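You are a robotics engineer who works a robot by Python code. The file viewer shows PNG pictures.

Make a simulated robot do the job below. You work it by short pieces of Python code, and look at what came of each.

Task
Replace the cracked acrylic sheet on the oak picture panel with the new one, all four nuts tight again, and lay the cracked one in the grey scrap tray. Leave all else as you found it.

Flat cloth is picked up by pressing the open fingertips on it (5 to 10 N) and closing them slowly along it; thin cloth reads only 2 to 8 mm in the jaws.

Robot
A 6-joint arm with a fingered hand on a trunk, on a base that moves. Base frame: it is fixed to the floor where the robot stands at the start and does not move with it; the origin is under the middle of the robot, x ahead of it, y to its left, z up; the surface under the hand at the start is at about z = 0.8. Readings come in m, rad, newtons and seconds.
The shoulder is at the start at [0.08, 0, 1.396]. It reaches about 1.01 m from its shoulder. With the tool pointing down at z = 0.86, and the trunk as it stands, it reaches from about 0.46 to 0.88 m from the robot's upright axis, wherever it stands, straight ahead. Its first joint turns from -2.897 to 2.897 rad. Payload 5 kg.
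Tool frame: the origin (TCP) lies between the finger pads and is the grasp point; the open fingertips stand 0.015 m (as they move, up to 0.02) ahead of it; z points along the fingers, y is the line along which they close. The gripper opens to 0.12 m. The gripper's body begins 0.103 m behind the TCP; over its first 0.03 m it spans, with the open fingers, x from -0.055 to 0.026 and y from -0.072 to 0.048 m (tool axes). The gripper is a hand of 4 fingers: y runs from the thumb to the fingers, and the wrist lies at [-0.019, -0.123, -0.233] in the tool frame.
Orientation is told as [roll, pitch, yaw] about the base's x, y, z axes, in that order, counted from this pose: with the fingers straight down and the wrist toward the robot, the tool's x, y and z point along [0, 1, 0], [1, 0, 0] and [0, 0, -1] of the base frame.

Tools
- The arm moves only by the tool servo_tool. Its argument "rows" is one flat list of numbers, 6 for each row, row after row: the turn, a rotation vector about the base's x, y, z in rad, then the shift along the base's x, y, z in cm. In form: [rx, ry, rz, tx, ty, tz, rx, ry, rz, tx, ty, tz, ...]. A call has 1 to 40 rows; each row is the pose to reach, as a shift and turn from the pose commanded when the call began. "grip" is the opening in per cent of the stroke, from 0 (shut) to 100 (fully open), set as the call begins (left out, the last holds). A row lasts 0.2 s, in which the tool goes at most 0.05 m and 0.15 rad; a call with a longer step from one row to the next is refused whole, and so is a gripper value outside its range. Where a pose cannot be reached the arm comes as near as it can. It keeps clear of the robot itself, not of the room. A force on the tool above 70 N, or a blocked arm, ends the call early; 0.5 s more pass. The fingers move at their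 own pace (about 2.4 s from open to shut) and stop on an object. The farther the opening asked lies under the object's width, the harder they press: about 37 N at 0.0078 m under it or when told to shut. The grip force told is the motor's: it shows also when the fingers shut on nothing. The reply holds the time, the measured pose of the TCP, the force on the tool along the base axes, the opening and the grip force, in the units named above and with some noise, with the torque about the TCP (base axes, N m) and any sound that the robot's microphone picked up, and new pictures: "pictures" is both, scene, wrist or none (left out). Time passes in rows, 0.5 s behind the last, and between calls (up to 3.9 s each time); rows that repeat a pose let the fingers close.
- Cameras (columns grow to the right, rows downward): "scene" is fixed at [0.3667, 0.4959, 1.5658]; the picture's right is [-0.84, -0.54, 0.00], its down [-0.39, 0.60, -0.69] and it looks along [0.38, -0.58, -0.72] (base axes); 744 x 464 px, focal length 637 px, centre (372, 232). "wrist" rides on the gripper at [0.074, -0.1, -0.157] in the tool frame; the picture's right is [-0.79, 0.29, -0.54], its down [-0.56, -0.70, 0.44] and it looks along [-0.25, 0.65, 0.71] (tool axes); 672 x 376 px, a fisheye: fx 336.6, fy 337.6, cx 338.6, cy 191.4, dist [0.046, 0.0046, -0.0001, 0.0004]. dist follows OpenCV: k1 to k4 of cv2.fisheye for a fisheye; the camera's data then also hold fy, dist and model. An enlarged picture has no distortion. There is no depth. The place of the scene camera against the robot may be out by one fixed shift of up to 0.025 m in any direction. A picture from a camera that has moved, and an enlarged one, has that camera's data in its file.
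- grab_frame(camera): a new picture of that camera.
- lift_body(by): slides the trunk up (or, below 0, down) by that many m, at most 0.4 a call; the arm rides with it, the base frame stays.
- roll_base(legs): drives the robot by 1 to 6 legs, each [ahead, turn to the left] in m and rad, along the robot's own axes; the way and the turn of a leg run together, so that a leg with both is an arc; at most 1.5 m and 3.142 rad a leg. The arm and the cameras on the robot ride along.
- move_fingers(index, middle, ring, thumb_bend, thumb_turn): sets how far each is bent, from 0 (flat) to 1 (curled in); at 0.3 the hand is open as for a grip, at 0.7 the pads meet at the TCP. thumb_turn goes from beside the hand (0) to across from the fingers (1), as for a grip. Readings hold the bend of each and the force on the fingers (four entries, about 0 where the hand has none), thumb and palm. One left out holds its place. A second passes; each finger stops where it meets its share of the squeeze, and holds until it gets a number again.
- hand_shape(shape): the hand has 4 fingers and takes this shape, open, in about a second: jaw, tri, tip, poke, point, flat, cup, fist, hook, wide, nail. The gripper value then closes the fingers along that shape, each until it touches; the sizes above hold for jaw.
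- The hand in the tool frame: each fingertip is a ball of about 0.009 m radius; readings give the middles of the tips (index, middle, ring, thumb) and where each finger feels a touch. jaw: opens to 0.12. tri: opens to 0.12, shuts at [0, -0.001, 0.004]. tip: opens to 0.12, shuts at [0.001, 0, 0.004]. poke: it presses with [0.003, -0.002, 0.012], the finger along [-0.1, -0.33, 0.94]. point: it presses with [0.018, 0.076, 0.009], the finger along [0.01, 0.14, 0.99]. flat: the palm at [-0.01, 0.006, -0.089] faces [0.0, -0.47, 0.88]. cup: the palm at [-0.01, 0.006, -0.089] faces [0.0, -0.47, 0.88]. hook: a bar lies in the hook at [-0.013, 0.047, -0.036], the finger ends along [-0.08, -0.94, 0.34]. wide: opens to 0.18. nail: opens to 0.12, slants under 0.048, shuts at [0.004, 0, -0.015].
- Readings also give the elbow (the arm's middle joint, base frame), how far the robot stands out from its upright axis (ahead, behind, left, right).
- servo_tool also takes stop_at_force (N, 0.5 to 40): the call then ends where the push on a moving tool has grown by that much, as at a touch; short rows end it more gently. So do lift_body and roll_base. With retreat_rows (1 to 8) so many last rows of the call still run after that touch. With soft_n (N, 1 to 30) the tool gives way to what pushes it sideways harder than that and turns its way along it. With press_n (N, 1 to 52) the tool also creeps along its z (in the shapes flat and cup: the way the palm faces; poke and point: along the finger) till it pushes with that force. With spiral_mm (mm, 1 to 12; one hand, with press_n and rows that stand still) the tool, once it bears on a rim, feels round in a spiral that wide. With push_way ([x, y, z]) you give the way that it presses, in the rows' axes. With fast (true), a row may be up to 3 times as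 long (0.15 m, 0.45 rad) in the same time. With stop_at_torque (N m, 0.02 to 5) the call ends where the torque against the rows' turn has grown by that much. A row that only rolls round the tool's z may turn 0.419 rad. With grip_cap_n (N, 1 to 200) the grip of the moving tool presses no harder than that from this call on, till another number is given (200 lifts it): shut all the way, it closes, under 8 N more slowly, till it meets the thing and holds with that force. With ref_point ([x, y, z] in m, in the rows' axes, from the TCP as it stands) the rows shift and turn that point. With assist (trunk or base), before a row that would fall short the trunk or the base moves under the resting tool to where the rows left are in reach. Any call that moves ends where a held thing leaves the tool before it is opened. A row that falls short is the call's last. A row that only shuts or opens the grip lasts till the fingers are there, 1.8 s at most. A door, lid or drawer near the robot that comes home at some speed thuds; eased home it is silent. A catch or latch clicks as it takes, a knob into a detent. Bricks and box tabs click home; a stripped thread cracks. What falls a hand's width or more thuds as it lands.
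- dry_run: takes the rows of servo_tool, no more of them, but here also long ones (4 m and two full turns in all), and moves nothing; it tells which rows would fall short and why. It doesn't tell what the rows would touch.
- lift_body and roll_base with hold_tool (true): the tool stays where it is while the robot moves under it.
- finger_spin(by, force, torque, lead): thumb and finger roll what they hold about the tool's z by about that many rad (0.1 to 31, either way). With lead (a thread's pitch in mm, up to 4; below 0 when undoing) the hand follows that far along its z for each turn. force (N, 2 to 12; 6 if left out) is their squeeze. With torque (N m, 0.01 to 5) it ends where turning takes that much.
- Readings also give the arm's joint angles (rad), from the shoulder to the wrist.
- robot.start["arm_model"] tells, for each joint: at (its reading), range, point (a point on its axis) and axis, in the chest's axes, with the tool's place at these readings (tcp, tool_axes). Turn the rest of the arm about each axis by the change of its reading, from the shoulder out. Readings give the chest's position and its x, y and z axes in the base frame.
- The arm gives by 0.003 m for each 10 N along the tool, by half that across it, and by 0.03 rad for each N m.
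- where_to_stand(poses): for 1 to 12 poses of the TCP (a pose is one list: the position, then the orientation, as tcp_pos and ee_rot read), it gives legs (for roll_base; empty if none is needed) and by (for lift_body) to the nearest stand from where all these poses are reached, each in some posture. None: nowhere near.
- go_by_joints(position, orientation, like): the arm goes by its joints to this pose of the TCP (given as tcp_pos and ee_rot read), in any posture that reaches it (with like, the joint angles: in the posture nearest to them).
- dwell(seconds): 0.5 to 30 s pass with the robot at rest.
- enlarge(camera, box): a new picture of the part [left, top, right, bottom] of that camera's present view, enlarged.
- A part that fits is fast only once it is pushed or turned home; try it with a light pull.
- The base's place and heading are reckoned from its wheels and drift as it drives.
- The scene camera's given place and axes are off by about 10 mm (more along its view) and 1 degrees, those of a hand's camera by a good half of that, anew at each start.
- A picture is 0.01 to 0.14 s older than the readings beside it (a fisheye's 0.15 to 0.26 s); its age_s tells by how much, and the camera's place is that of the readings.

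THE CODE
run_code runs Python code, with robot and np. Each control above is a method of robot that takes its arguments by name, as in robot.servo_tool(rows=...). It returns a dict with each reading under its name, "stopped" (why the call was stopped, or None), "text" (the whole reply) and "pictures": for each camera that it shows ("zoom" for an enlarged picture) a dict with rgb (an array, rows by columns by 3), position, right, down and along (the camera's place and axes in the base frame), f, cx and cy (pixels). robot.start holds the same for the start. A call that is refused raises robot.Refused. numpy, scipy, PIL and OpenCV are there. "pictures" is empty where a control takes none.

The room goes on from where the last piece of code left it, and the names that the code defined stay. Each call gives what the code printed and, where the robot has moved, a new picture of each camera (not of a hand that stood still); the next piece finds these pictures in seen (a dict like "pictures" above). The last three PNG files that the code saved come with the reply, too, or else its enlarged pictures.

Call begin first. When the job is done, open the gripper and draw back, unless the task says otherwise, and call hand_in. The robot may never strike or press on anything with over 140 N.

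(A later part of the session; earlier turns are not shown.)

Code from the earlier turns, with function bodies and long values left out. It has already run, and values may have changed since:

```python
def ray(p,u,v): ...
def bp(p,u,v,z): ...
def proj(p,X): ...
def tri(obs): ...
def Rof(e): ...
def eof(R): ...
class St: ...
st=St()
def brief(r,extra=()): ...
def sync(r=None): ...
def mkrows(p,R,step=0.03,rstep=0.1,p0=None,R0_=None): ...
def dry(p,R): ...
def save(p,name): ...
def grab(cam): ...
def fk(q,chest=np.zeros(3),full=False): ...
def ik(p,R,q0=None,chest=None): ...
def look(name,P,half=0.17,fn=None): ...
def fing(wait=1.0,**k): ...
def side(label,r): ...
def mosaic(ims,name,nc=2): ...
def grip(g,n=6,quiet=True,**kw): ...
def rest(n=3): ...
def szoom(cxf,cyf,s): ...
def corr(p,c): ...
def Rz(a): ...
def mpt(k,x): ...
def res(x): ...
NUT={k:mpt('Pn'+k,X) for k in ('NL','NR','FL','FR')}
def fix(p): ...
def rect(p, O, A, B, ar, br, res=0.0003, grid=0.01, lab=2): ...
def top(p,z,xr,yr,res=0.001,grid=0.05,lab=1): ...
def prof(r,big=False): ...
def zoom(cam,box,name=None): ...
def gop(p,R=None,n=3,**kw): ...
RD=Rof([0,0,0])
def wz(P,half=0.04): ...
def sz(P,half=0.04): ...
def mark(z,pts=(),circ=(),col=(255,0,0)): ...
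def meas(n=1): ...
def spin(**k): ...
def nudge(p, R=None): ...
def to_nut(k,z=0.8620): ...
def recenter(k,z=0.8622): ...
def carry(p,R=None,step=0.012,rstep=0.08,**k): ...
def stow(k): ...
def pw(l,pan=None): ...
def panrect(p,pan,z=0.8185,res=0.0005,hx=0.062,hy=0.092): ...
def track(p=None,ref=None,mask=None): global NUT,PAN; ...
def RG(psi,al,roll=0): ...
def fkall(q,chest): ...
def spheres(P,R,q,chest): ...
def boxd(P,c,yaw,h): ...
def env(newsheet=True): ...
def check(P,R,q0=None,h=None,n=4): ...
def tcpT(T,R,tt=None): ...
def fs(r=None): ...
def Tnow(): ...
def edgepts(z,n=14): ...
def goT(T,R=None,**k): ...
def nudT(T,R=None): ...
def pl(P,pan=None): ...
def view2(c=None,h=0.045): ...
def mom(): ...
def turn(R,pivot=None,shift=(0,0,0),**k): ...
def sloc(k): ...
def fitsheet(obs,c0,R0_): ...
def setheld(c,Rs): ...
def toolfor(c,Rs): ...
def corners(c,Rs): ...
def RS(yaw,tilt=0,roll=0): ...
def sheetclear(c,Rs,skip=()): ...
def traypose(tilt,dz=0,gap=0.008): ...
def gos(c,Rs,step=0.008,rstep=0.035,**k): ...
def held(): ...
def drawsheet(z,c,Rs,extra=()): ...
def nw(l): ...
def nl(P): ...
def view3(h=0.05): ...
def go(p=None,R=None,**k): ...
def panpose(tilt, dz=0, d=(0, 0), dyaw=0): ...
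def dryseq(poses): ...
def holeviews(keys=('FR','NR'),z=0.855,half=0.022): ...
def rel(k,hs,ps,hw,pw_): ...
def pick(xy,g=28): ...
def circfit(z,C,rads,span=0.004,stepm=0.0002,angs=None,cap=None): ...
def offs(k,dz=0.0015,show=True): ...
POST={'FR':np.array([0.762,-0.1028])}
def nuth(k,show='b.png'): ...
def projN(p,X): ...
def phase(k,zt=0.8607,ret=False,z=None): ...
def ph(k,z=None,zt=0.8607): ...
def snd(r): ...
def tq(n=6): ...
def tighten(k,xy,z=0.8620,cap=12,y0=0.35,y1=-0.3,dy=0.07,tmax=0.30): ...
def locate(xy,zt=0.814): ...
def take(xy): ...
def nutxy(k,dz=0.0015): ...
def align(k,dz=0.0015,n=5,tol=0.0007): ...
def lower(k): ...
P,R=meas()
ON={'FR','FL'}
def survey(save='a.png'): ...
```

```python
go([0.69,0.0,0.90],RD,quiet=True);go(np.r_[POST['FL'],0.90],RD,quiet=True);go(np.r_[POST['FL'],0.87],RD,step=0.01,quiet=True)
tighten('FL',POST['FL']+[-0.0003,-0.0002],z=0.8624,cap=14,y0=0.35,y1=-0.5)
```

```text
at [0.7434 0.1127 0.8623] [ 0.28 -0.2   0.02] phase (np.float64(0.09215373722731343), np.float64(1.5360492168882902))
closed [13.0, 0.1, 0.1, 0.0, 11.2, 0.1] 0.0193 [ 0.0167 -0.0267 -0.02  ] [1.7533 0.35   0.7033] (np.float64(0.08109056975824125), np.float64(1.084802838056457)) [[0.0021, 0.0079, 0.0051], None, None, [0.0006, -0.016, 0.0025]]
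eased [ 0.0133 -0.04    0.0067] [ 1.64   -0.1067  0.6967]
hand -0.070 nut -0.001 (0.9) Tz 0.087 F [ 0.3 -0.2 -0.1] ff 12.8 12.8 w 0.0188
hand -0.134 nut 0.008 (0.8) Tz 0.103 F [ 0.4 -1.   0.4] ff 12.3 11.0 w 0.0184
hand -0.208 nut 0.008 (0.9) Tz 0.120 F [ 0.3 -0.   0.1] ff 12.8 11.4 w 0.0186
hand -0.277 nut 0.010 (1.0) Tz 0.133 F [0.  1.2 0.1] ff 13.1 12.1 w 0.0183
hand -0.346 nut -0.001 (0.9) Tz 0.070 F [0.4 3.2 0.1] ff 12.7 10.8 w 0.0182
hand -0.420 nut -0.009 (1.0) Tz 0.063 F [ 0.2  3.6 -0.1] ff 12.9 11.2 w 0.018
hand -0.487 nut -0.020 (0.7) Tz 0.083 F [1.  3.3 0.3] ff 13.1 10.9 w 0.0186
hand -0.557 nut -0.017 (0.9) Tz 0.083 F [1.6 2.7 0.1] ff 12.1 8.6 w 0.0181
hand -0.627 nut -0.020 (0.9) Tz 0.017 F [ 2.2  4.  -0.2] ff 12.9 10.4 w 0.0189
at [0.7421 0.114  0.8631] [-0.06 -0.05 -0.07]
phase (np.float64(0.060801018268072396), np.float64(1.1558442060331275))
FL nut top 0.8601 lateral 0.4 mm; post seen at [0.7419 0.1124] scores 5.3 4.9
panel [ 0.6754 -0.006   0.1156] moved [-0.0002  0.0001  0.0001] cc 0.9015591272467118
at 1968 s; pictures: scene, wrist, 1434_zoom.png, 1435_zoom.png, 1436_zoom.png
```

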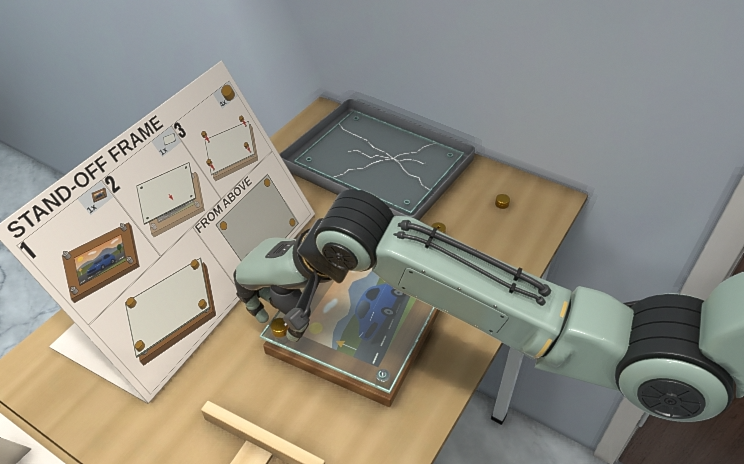

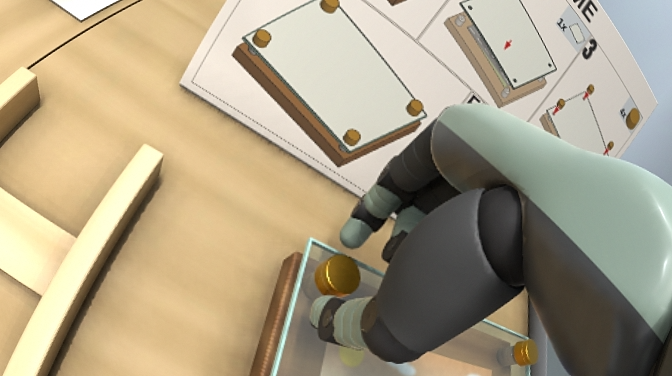

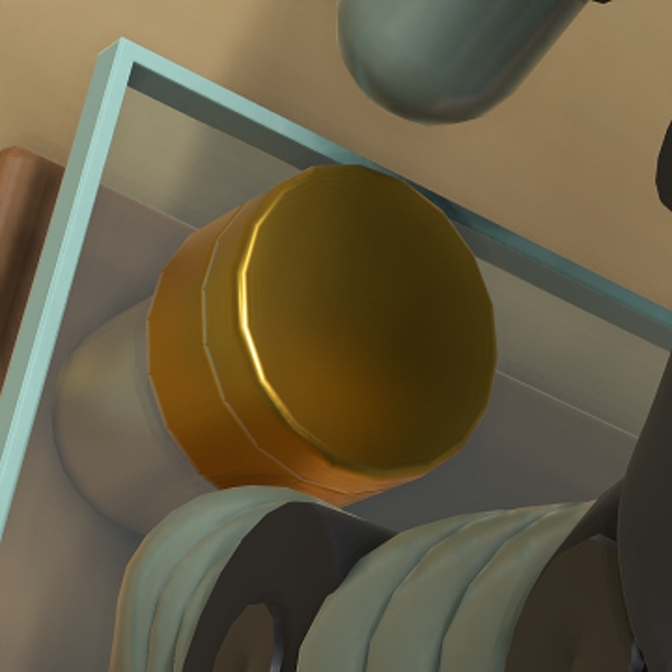

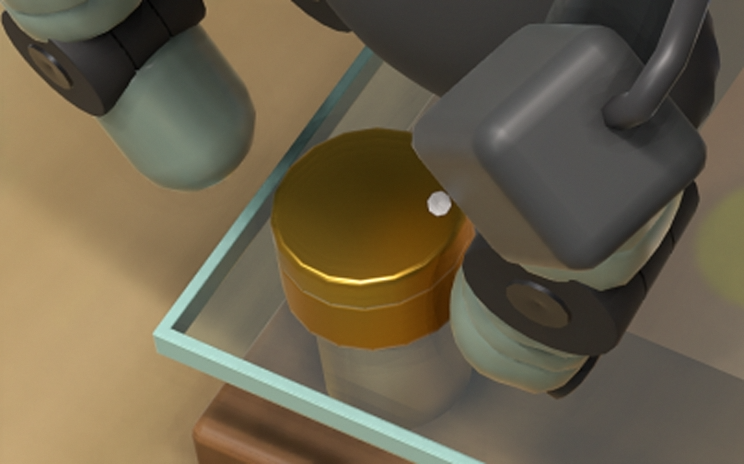

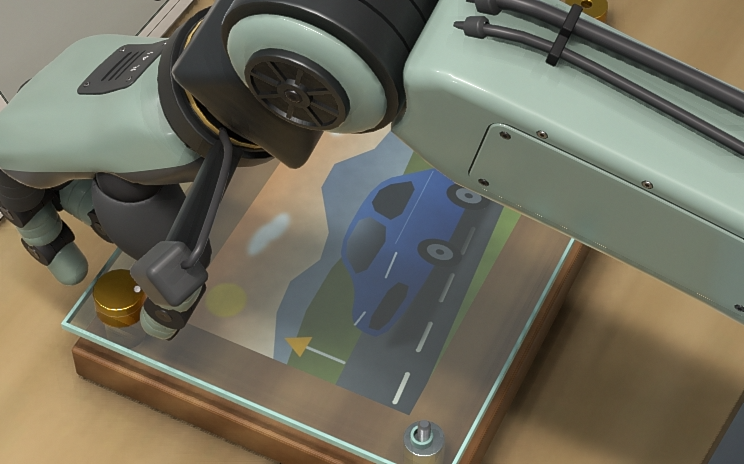

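```python
go(st.p+[0,0,0.03],step=0.006,quiet=True,grip=30)
go([0.70,0.10,0.92],RD,quiet=True)
r=robot.hand_shape(shape='tri');st.last=r;print(r['fingertips'],r['width'])
for g in (40,30,20,12):
    r=grip(g,8);print(g,r['width'],r['fingertips'],r['bend'])
r=grip(30,6)
P,R=meas()
mark(wz(P,0.05),[P],[(P,0.012)]).save('a.png');mark(sz(P,0.05),[P],[(P,0.012)]).save('b.png')
```

```text
[[0.0095, 0.0671, 0.0035], [-0.0118, 0.0627, 0.0052], [-0.033, -0.0075, -0.0652], [0.0, -0.0676, 0.003]] 0.1099
40 0.0475 [[0.0111, 0.0334, 0.0049], [-0.0105, 0.032, 0.005], [-0.033, -0.0075, -0.0652], [-0.0001, -0.0347, 0.0029]] [0.54, 0.54, 0.95, 0.54, 1.0]
30 0.0376 [[0.0111, 0.0264, 0.0055], [-0.0112, 0.0258, 0.0041], [-0.033, -0.0075, -0.0652], [0.0001, -0.0288, 0.0034]] [0.58, 0.58, 0.95, 0.57, 1.0]
20 0.0239 [[0.0108, 0.0211, 0.0044], [-0.0111, 0.0212, 0.0049], [-0.033, -0.0075, -0.0652], [-0.0002, -0.0219, 0.003]] [0.61, 0.62, 0.95, 0.62, 1.0]
12 0.0112 [[0.0107, 0.0154, 0.0053], [-0.0105, 0.016, 0.0049], [-0.033, -0.0075, -0.0652], [0.0007, -0.0177, 0.0043]] [0.65, 0.65, 0.95, 0.66, 1.0]
at 1988 s; pictures: scene, wrist, a.png, b.png
```

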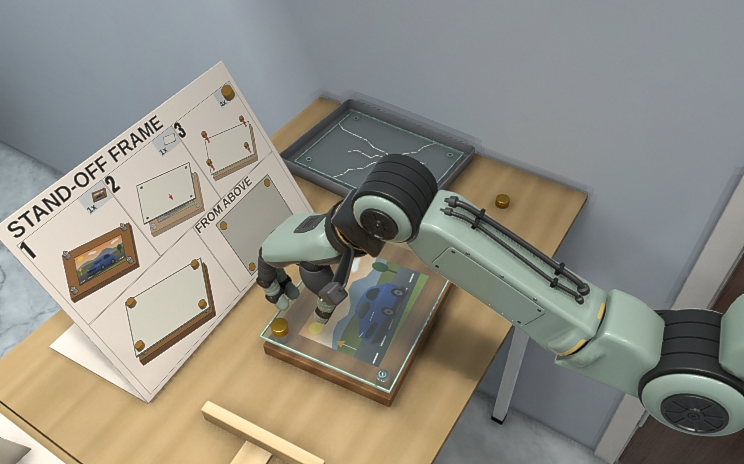

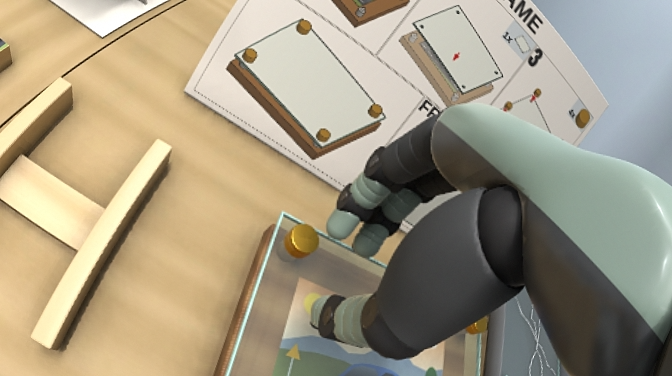

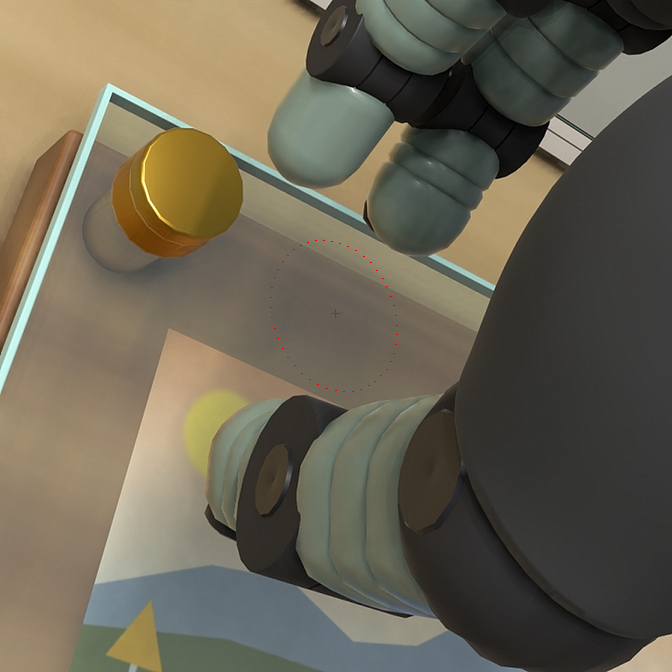

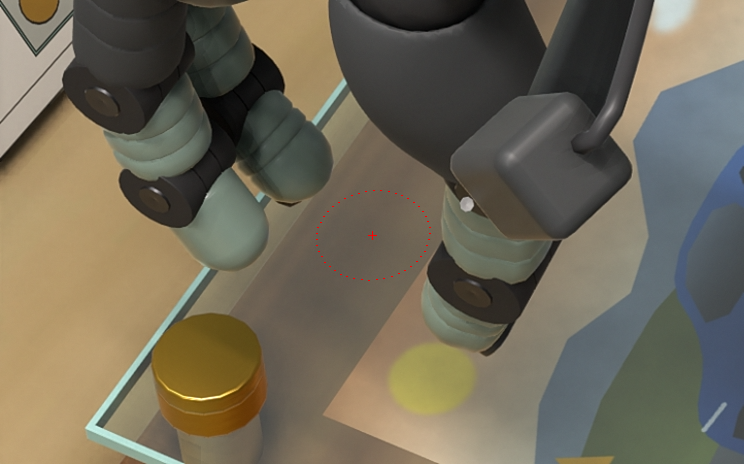

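```python
go(np.r_[POST['FL'],0.90],RD,quiet=True);go(np.r_[POST['FL'],0.87],RD,step=0.01,quiet=True)
def tighten(k,xy,z=0.8620,cap=12,y0=0.35,y1=-0.3,dy=0.07,tmax=0.30):
    grip(30,2)
    R0=Rz(y0)@RD
    go(np.r_[xy,z+0.003],R0,rstep=0.12,quiet=True);nudge(np.r_[xy,z],R0)
    P,R=meas();print('at',P,st.mF,'phase',ph(k));
    r=grip(0,8,grip_cap_n=cap);snd(r);T,F=tq(3);p0=ph(k);print('closed',st.last['finger forces'],st.last['width'],T,F,p0,st.last.get('touch'))
    if np.linalg.norm(F[:2])>1.5:
        go(st.p+np.r_[F[:2]*0.0003,0],quiet=True,hold=1);T,F=tq(3);print('eased',T,F)
    last=p0[0];tot=0;per=2*np.pi/18
    for yaw in np.arange(y0-dy,y1-1e-6,-dy):
        r=go(st.p,Rz(yaw)@RD,quiet=True);snd(r);T0=r['wrist_torque'][2];T,F=tq(2);p=ph(k);tot+=(p[0]-last+per/2)%per-per/2;last=p[0]
        ff=st.last['finger forces']
        print('hand %.3f nut %.3f (%.1f) Tz %.2f %.3f'%(st.last['ee_rot'][2]-y0,tot,p[1],T0,T[2]),'F',F.round(1),'ff',ff[0],ff[1],ff[4],'w',st.last['width'])
        if (2*T[2]+T0)/3>tmax or np.linalg.norm(F[:2])>4 or st.last['width']<0.010: break
        if np.linalg.norm(F[:2])>1.5: go(st.p+np.r_[F[:2]*0.0002,0],quiet=True)
    go(st.p,Rz(yaw+0.05)@RD,quiet=True)
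    recenter(k,z=0.8645);print('phase',ph(k))
    nuth(k);track()
tighten('FL',POST['FL']+[-0.0008,-0.0002],z=0.8626,cap=22,y0=0.3,y1=-0.5,tmax=0.27)
```

```text
at [0.7406 0.1106 0.8628] [ 0.04  0.11 -0.02] phase (np.float64(0.06918182598373293), np.float64(1.4377685049800366))
closed [8.7, 5.1, 0.1, 0.0, 15.4, 0.0] 0.0146 [ 0.01   -0.0033 -0.02  ] [-1.8833  0.0767 -0.1433] (np.float64(0.06441679412649165), np.float64(1.0452490857250183)) [[0.008, 0.0105, 0.0049], [-0.0061, 0.0095, 0.0041], None, [0.0003, -0.012, 0.0034]]
eased [ 0.0033 -0.0133 -0.01  ] [-1.9467  0.2867 -0.3133]
hand -0.060 nut 0.004 (0.9) Tz 0.01 0.050 F [-1.1 -0.2  0.1] ff 9.2 5.8 15.4 w 0.013
hand -0.133 nut -0.023 (0.8) Tz 0.11 0.095 F [-1.8 -0.   0. ] ff 14.8 9.2 22.3 w 0.013
hand -0.202 nut -0.039 (0.7) Tz 0.17 0.170 F [-1.2 -0.1 -0.1] ff 15.1 8.3 22.3 w 0.0127
hand -0.273 nut -0.058 (0.8) Tz 0.16 0.155 F [-1.  -0.6  0.3] ff 14.9 9.5 21.0 w 0.0127
hand -0.345 nut -0.096 (0.9) Tz 0.20 0.150 F [-0.3  0.2  0. ] ff 16.1 10.2 21.5 w 0.0132
hand -0.412 nut -0.127 (0.9) Tz 0.22 0.190 F [-1.9  2.7  0.4] ff 16.0 9.9 23.0 w 0.0131
hand -0.477 nut -0.166 (0.9) Tz 0.21 0.190 F [-2.1  1.8  0.1] ff 16.0 10.4 23.0 w 0.0131
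hand -0.552 nut -0.225 (0.7) Tz 0.26 0.225 F [-0.5 -0.2  0.1] ff 15.6 10.7 21.3 w 0.0123
hand -0.618 nut -0.275 (0.7) Tz 0.24 0.235 F [-1.1  0.2 -2. ] ff 15.7 10.4 21.4 w 0.0123
hand -0.692 nut -0.316 (0.2) Tz 0.25 0.140 F [ 1.5  0.5 -1.8] ff 14.4 16.9 20.5 w 0.0124
hand -0.767 nut -0.342 (0.6) Tz 0.09 -0.015 F [ 2.3  2.5 -0.6] ff 12.7 18.6 21.7 w 0.0123
at [0.7411 0.1136 0.865 ] [ 0.07  0.04 -0.23]
phase (np.float64(0.08079325563700845), np.float64(1.0512436659941575))
FL nut top 0.8620 lateral 0.7 mm; post seen at [0.7439 0.1127] scores 5.5 4.9
panel [ 0.6758 -0.006   0.1088] moved [ 0.0004 -0.     -0.0068] cc 0.9026343594444799
at 2025 s; pictures: scene, wrist, b.png
```

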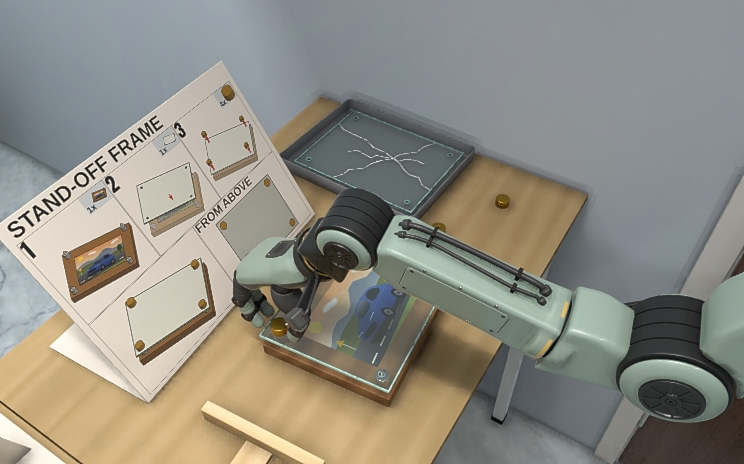

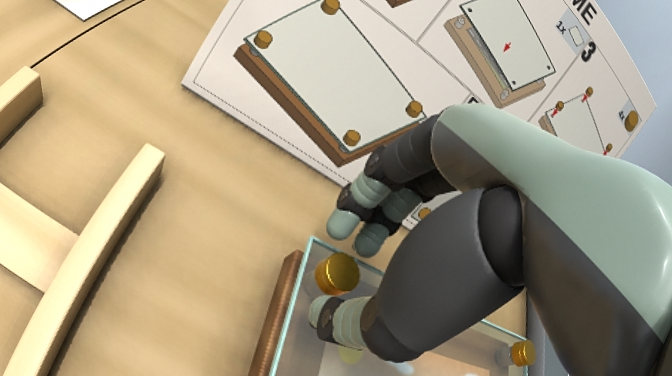

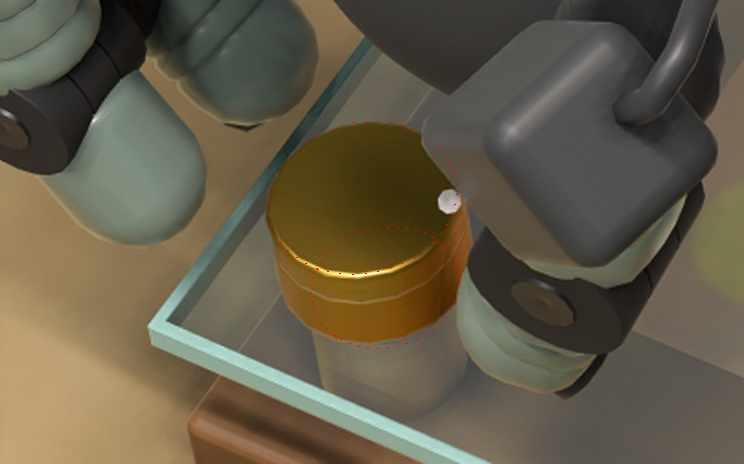

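```python
go(st.p+[0,0,0.03],step=0.006,quiet=True,grip=30)
go([0.66,-0.19,0.92],RD,quiet=True)
r=robot.hand_shape(shape='tip');st.last=r;grip(30,8)
survey('c.png')
go([0.603,-0.3415,0.90],RD,quiet=True);go([0.603,-0.3415,0.84],RD,step=0.012,quiet=True)
take(np.array([0.603,-0.3415]))
carry([0.62,-0.17,0.89]);carry([0.62,0.0,0.89])
k='NL';carry(np.r_[POST[k],0.887])
nudge(np.r_[POST[k]+[-0.001,0],0.879],RD)
o=offs(k)
```

```text
panel [ 0.6759 -0.0061  0.1091] moved [ 0.0001 -0.      0.0002] cc 0.9999414255355525
FL [0.7432 0.1121] [-0.0002  0.0001] 6.0688267
FR [ 0.7672 -0.1066] [-0.0002  0.0001] 6.246569
NL [0.584 0.095] [-0.0004  0.0005] 6.102672
NR [ 0.608  -0.1235] [-0.0003  0.0006] 5.6792636
wrist [ 0.6034 -0.3429  0.814 ] 5.733048 scene [ 0.6034 -0.3417  0.814 ] 4.703279
t 2040.1 stop stopped in row 6: the force on the tool changed by as much as was asked; the commanded pose now lies on the row's line, as far along as the tool got pos [0.6032, -0.3424, 0.8149] rot [0.001, -0.005, -0.007] F [-0.2, 0.2, 0.7] T [-0.01, 0.03, -0.02] w 0.0346 g 0.0 ff [0.1, 0.0, 0.0, 0.1, 0.3, 0.1]
   | touch: [-, -, -, [0.0052, -0.0309, 0.0163]]
   | joints allow a turn about the tool's z of: [2.443, -1.047]
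   | stopped in row 6: the force on the tool changed by as much as was asked; the commanded pose now lies on the row's line, as far along as the tool got
touch [ 0.6032 -0.3424  0.8149] [ 0.17 -0.22  0.23]
[ 0.6024 -0.3429  0.8272] [-0.23  0.09 -0.48] [7.7, 0.0, 0.1, 0.0, 7.7, 0.1] 0.0194 [[0.0022, 0.0121, 0.0047], None, None, [-0.0005, -0.0127, 0.003]]
w nut [0.5856 0.0945] 6.1 post [0.585  0.0925] 4.3 off mm [0.6278 1.952 ]
s nut [0.5848 0.0961] 6.3 post [0.5842 0.0945] 5.2 off mm [0.6278 1.552 ]
tcp [0.5838 0.0949 0.8776] cmd [0.583 0.095 0.879] F [ 0.06  0.03 -0.53]
at 2059 s; pictures: scene, wrist, c.png, a.png, b.png
```

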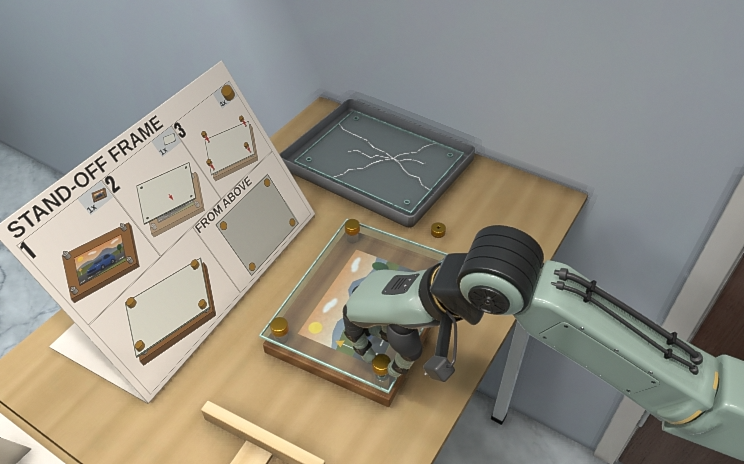

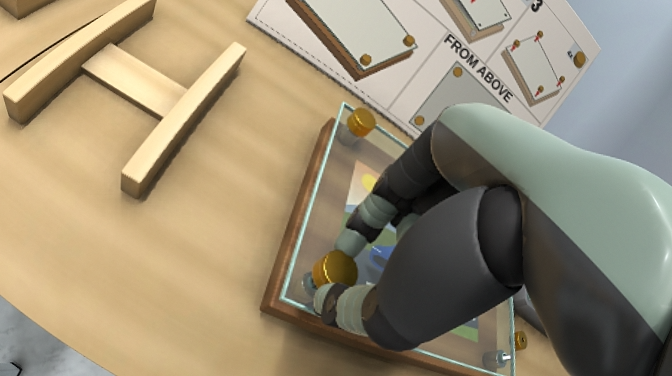

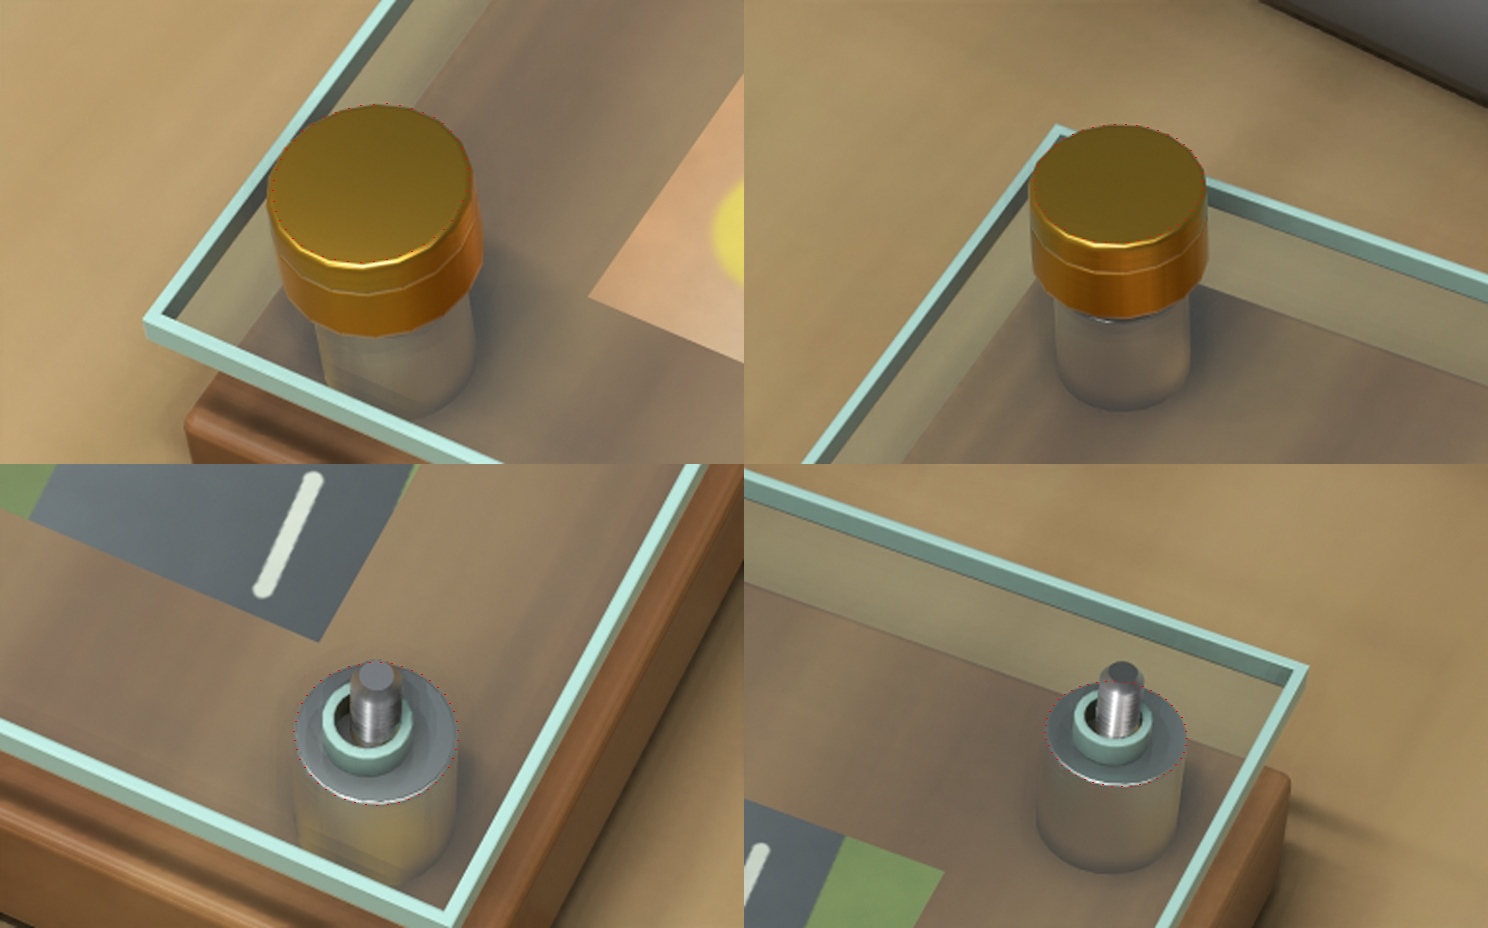

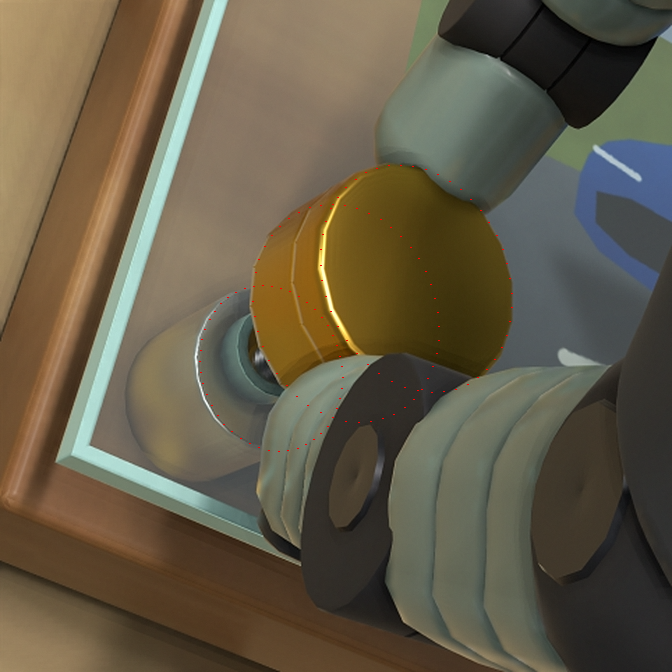

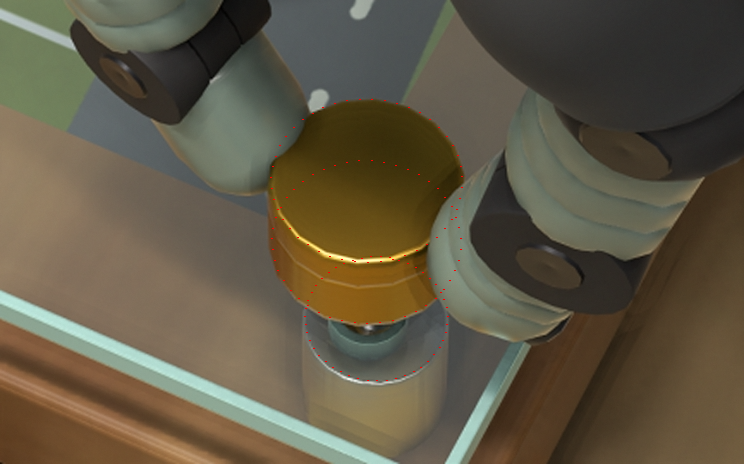

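```python
go(st.p+[-0.0004,-0.0006,-0.004],step=0.002,quiet=True,hold=1)
align('NL',dz=0.0012)
lower('NL')
```

```text
off [0.2278 0.852 ] [0.5842 0.0943 0.8745]
off [ 0.6278 -0.348 ] [0.584  0.0931 0.8745]
off [ 0.3278 -1.448 ] [0.5827 0.0926 0.8728]
off [-0.1722 -0.048 ] [0.5836 0.0938 0.874 ]
t 2066.1 stop stopped in row 6: the force on the tool changed by as much as was asked; the commanded pose now lies on the row's line, as far along as the tool got pos [0.5837, 0.0934, 0.8658] rot [-0.004, -0.002, 0.0] F [-0.3, -0.1, 0.5] T [-0.01, 0.0, 0.0] w 0.0179 g 8.1 ff [8.0, 0.0, 0.0, 0.0, 7.4, 0.0]
   | touch: [[0.0023, 0.0118, 0.0051], -, -, [-0.0002, -0.0136, 0.0033]]
   | joints allow a turn about the tool's z of: [1.396, -1.92]
   | stopped in row 6: the force on the tool changed by as much as was asked; the commanded pose now lies on the row's line, as far along as the tool got
off [ 0.1278 -0.448 ] [0.5837 0.0934 0.8657] [-0.02 -0.45  0.86] [8.1, 0.1, 0.0, 0.0, 8.2, 0.0] [[0.0018, 0.0122, 0.006], None, None, [0.0, -0.0126, 0.0045]]
NL nut top 0.8649 lateral -0.2 mm; post seen at [0.5842 0.0944] scores 6.1 6.2
at 2067 s; pictures: scene, wrist, b.png
```

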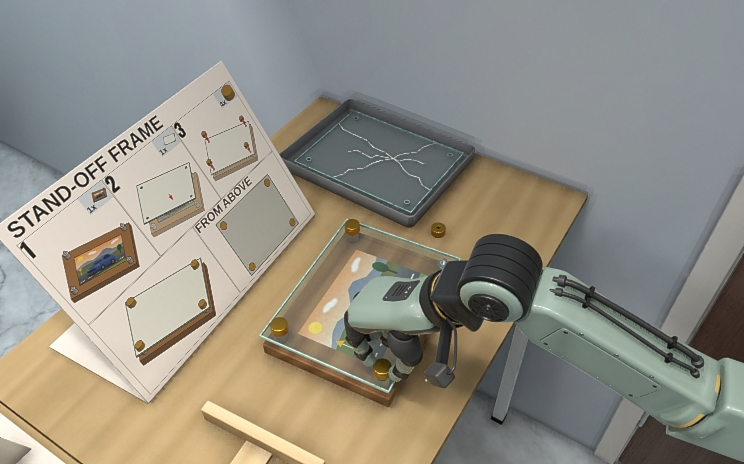

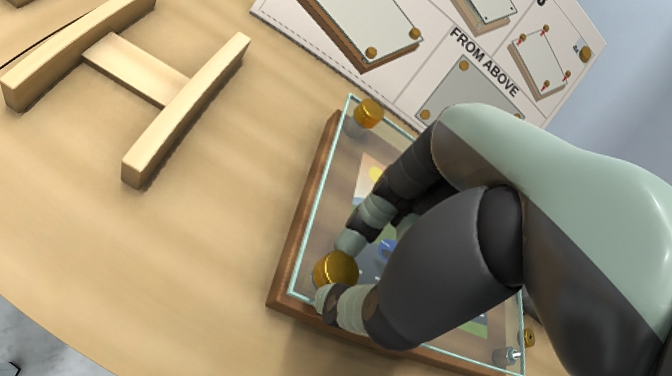

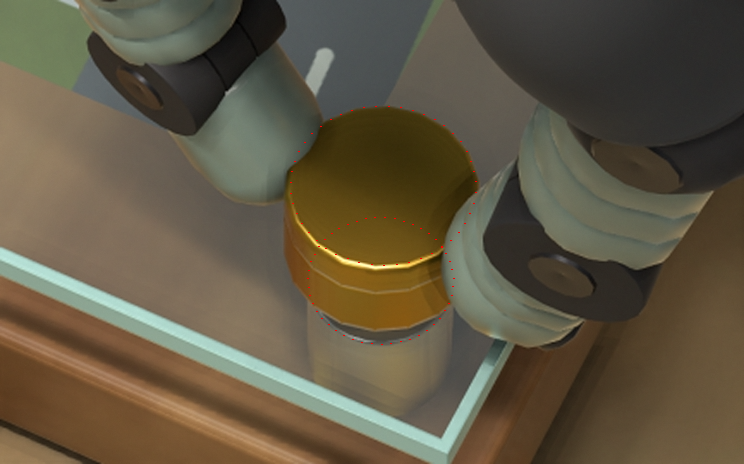

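```python
def runin(k):
    r=spin(by=6.3,force=6,lead=1.0);h=nuth(k)
    nudge(np.r_[POST[k]+[-0.0006,-0.0006],0.8632],RD);P,R=meas();print(P,st.mF);st.p,st.R=P,R
    r=spin(by=6.3,force=6,lead=0.5);h=nuth(k)
    return h
h=runin('NL')
```

```text
t 2085.2 stop None pos [0.5843, 0.0953, 0.8637] rot [-0.004, 0.0, 0.0] F [-0.5, -0.3, 0.4] T [0.0, -0.01, 0.03] w 0.0224 g 0.0 ff [0.0, 0.2, 0.0, 0.0, 0.0, 0.0]
   | fingertips: [[0.0075, 0.0226, 0.0046], [-0.0112, -0.0023, -0.0602], [-0.0327, -0.0073, -0.0698], [-0.0065, -0.0229, 0.0042]]
   | fingers rolled: 6.266
   | strokes: 9
NL nut top 0.8633 lateral 0.2 mm; post seen at [0.5845 0.0941] scores 6.1 5.4
[0.5814 0.0936 0.864 ] [-0.03  0.28  0.41]
t 2107.7 stop None pos [0.5817, 0.0926, 0.8643] rot [0.005, 0.001, 0.002] F [0.1, 1.3, -1.1] T [0.04, 0.01, -0.04] w 0.022 g 0.0 ff [0.0, 0.1, 0.0, 0.1, 0.0, 0.0]
   | mean force: [0.48, -0.48, 0.3]
   | fingertips: [[0.0075, 0.022, 0.0054], [-0.0111, -0.0043, -0.0599], [-0.0333, -0.0063, -0.0704], [-0.0059, -0.0232, 0.0042]]
   | fingers rolled: 6.318
   | strokes: 9
NL nut top 0.8614 lateral -0.1 mm; post seen at [0.5844 0.095 ] scores 6.2 4.7
at 2108 s; pictures: scene, wrist, b.png
```

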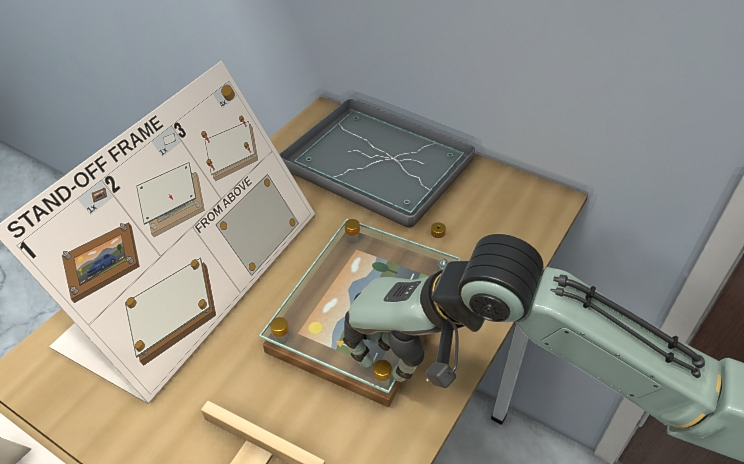

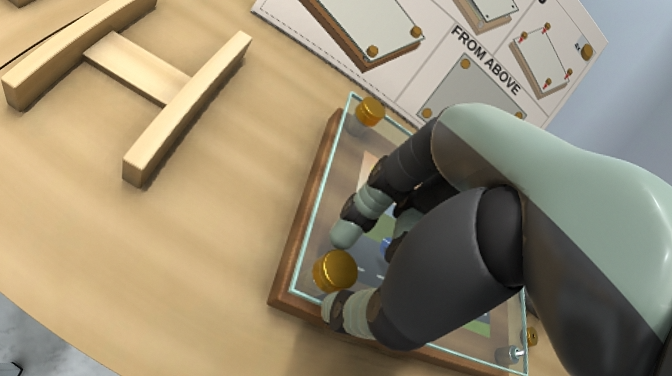

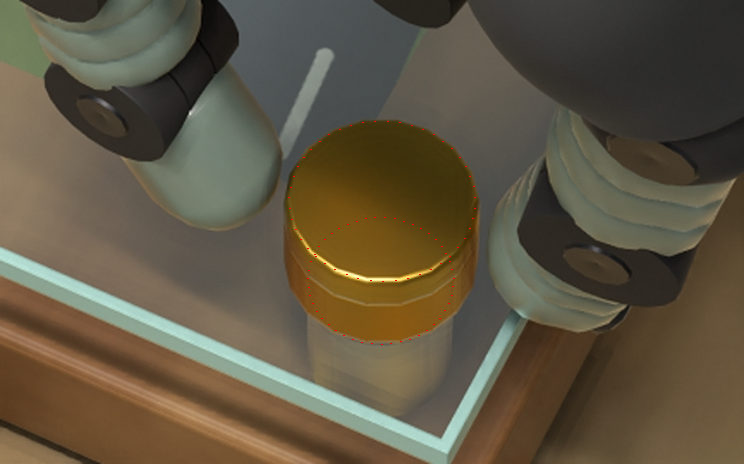

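```python
nudge(np.r_[POST['NL']+[-0.0006,-0.0008],0.8626],RD);P,R=meas();print(P,st.mF);st.p,st.R=P,R
r=spin(by=2.1,force=4);h=nuth('NL')
go(st.p+[0,0,0.035],RD,step=0.006,quiet=True,grip=30)
r=robot.hand_shape(shape='tri');st.last=r;grip(30,8)
for y in (0.6,0.3,-0.3,-0.6): print(y,dry(np.r_[POST['NL'],0.89],Rz(y)@RD))
```

```text
[0.5833 0.0949 0.8619] [ 0.1   0.26 -0.2 ]
t 2120.7 stop None pos [0.5833, 0.0947, 0.8618] rot [-0.006, -0.003, 0.002] F [-0.3, 0.3, -0.4] T [-0.04, 0.0, 0.01] w 0.0267 g 0.2 ff [0.0, 0.0, 0.0, 0.0, 0.0, 0.0]
   | mean force: [-0.93, -0.17, 0.24]
   | fingertips: [[0.0071, 0.0225, 0.004], [-0.011, -0.0028, -0.0553], [-0.0333, -0.0082, -0.0652], [-0.006, -0.0241, 0.0045]]
   | fingers rolled: 2.077
   | strokes: 4
NL nut top 0.8609 lateral -0.0 mm; post seen at [0.584  0.0951] scores 6.2 4.8
every row is in reach
fingertips at the last pose, as now bent (base frame): [[0.6, 0.119, 0.885], [0.613, 0.101, 0.885], [0.597, 0.063, 0.955], [0.562, 0.079, 0.886]]
0.6 None
every row is in reach
fingertips at the last pose, as now bent (base frame): [[0.606, 0.113, 0.885], [0.614, 0.092, 0.885], [0.587, 0.061, 0.955], [0.558, 0.087, 0.886]]
0.3 None
every row is in reach
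fingertips at the last pose, as now bent (base frame): [[0.613, 0.098, 0.885], [0.607, 0.077, 0.885], [0.567, 0.066, 0.955], [0.558, 0.103, 0.886]]
-0.3 None
every row is in reach
fingertips at the last pose, as now bent (base frame): [[0.612, 0.089, 0.885], [0.601, 0.071, 0.885], [0.559, 0.072, 0.955], [0.562, 0.111, 0.886]]
-0.6 None
at 2127 s; pictures: scene, wrist, b.png
```

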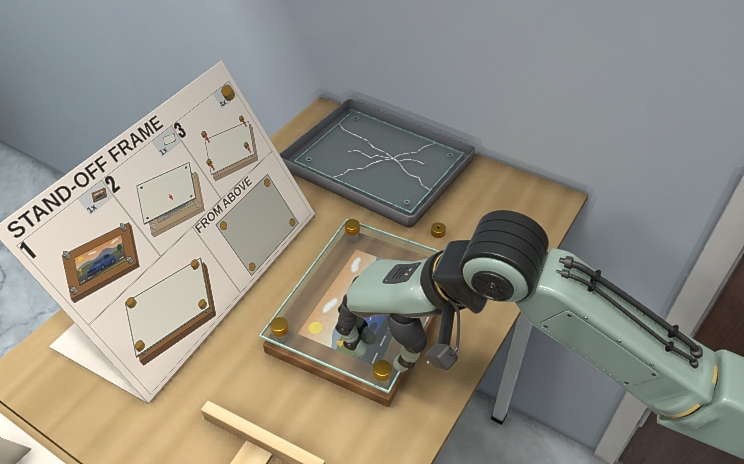

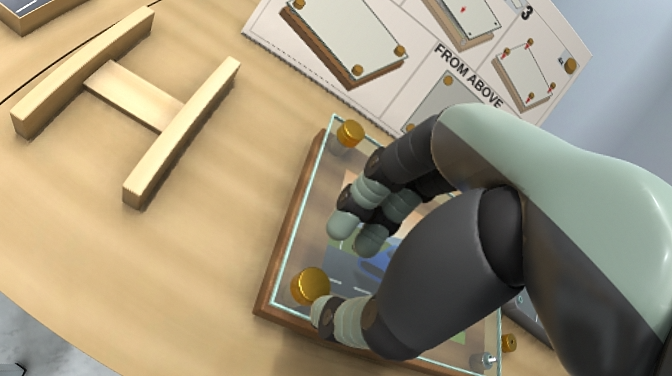

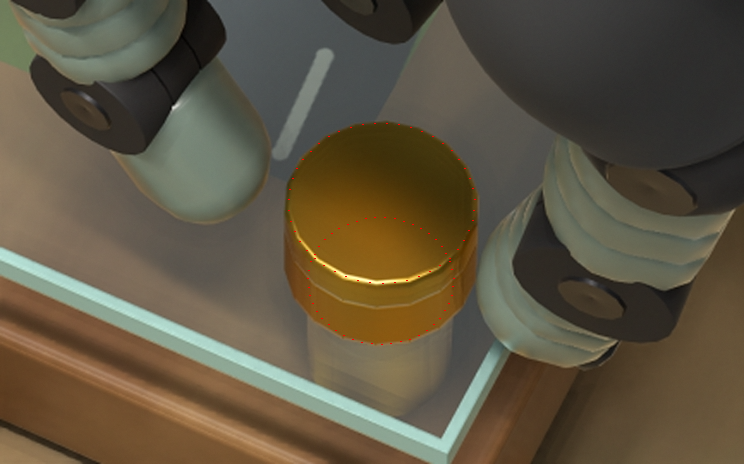

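```python
go(np.r_[POST['NL'],0.87],RD,step=0.01,quiet=True)
tighten('NL',POST['NL']+[-0.001,-0.0004],z=0.8626,cap=22,y0=0.45,y1=-0.45,dy=0.09,tmax=0.24)
```

```text
at [0.5816 0.0935 0.8628] [-0.12  0.19  0.14] phase (np.float64(-0.019518741550352096), np.float64(1.4963760970490756))
closed [9.4, 9.2, 0.0, 0.0, 21.0, 0.0] 0.0156 [ 0.0133 -0.     -0.0033] [-2.42   -0.9067  0.02  ] (np.float64(-0.01912393220538051), np.float64(0.8236398221064963)) [[0.0078, 0.0098, 0.006], [-0.0079, 0.0114, 0.0037], None, [-0.0002, -0.0103, 0.0028]]
eased [ 0.01    0.0067 -0.0167] [-1.5567 -0.1867 -0.1333]
hand -0.087 nut 0.001 (0.8) Tz 0.00 0.030 F [-2.1  1.4 -0.2] ff 11.4 9.1 20.6 w 0.0147
hand -0.179 nut -0.080 (0.6) Tz 0.00 -0.020 F [-1.5  1.   0. ] ff 11.4 9.5 20.1 w 0.0147
hand -0.272 nut -0.191 (1.1) Tz 0.04 0.035 F [-0.9  0.9 -2.1] ff 12.5 8.6 20.2 w 0.0147
hand -0.353 nut -0.278 (0.9) Tz 0.03 0.035 F [-1.6  0.6 -2.5] ff 12.4 9.1 20.4 w 0.0147
hand -0.447 nut -0.365 (0.7) Tz 0.03 0.055 F [-0.6  0.6  0.1] ff 12.7 10.0 20.3 w 0.0147
hand -0.538 nut -0.492 (0.9) Tz -0.01 0.020 F [1.8 1.8 0.2] ff 16.6 12.3 20.1 w 0.0146
hand -0.632 nut -0.560 (0.9) Tz 0.03 0.035 F [-0.7  0.2  0.1] ff 14.7 12.9 21.2 w 0.0147
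hand -0.722 nut -0.652 (1.0) Tz 0.02 0.020 F [-0.8  0.3 -0.7] ff 14.8 13.0 21.1 w 0.0147
hand -0.810 nut -0.744 (0.9) Tz -0.02 0.000 F [-0.1  0.4  0. ] ff 14.6 13.1 21.2 w 0.0147
hand -0.894 nut -0.815 (1.0) Tz 0.01 0.030 F [-0.5 -0.   0. ] ff 14.7 13.2 21.2 w 0.0147
at [0.5862 0.0961 0.8637] [-0.14  0.17  0.1 ]
phase (np.float64(-0.13577568893617753), np.float64(1.4840535653405762))
NL nut top 0.8611 lateral 0.2 mm; post seen at [0.5837 0.095 ] scores 6.0 4.8
panel [ 0.6763 -0.006   0.1064] moved [ 0.0005  0.0001 -0.0026] cc 0.7992556371775319
at 2160 s; pictures: scene, wrist, b.png
```

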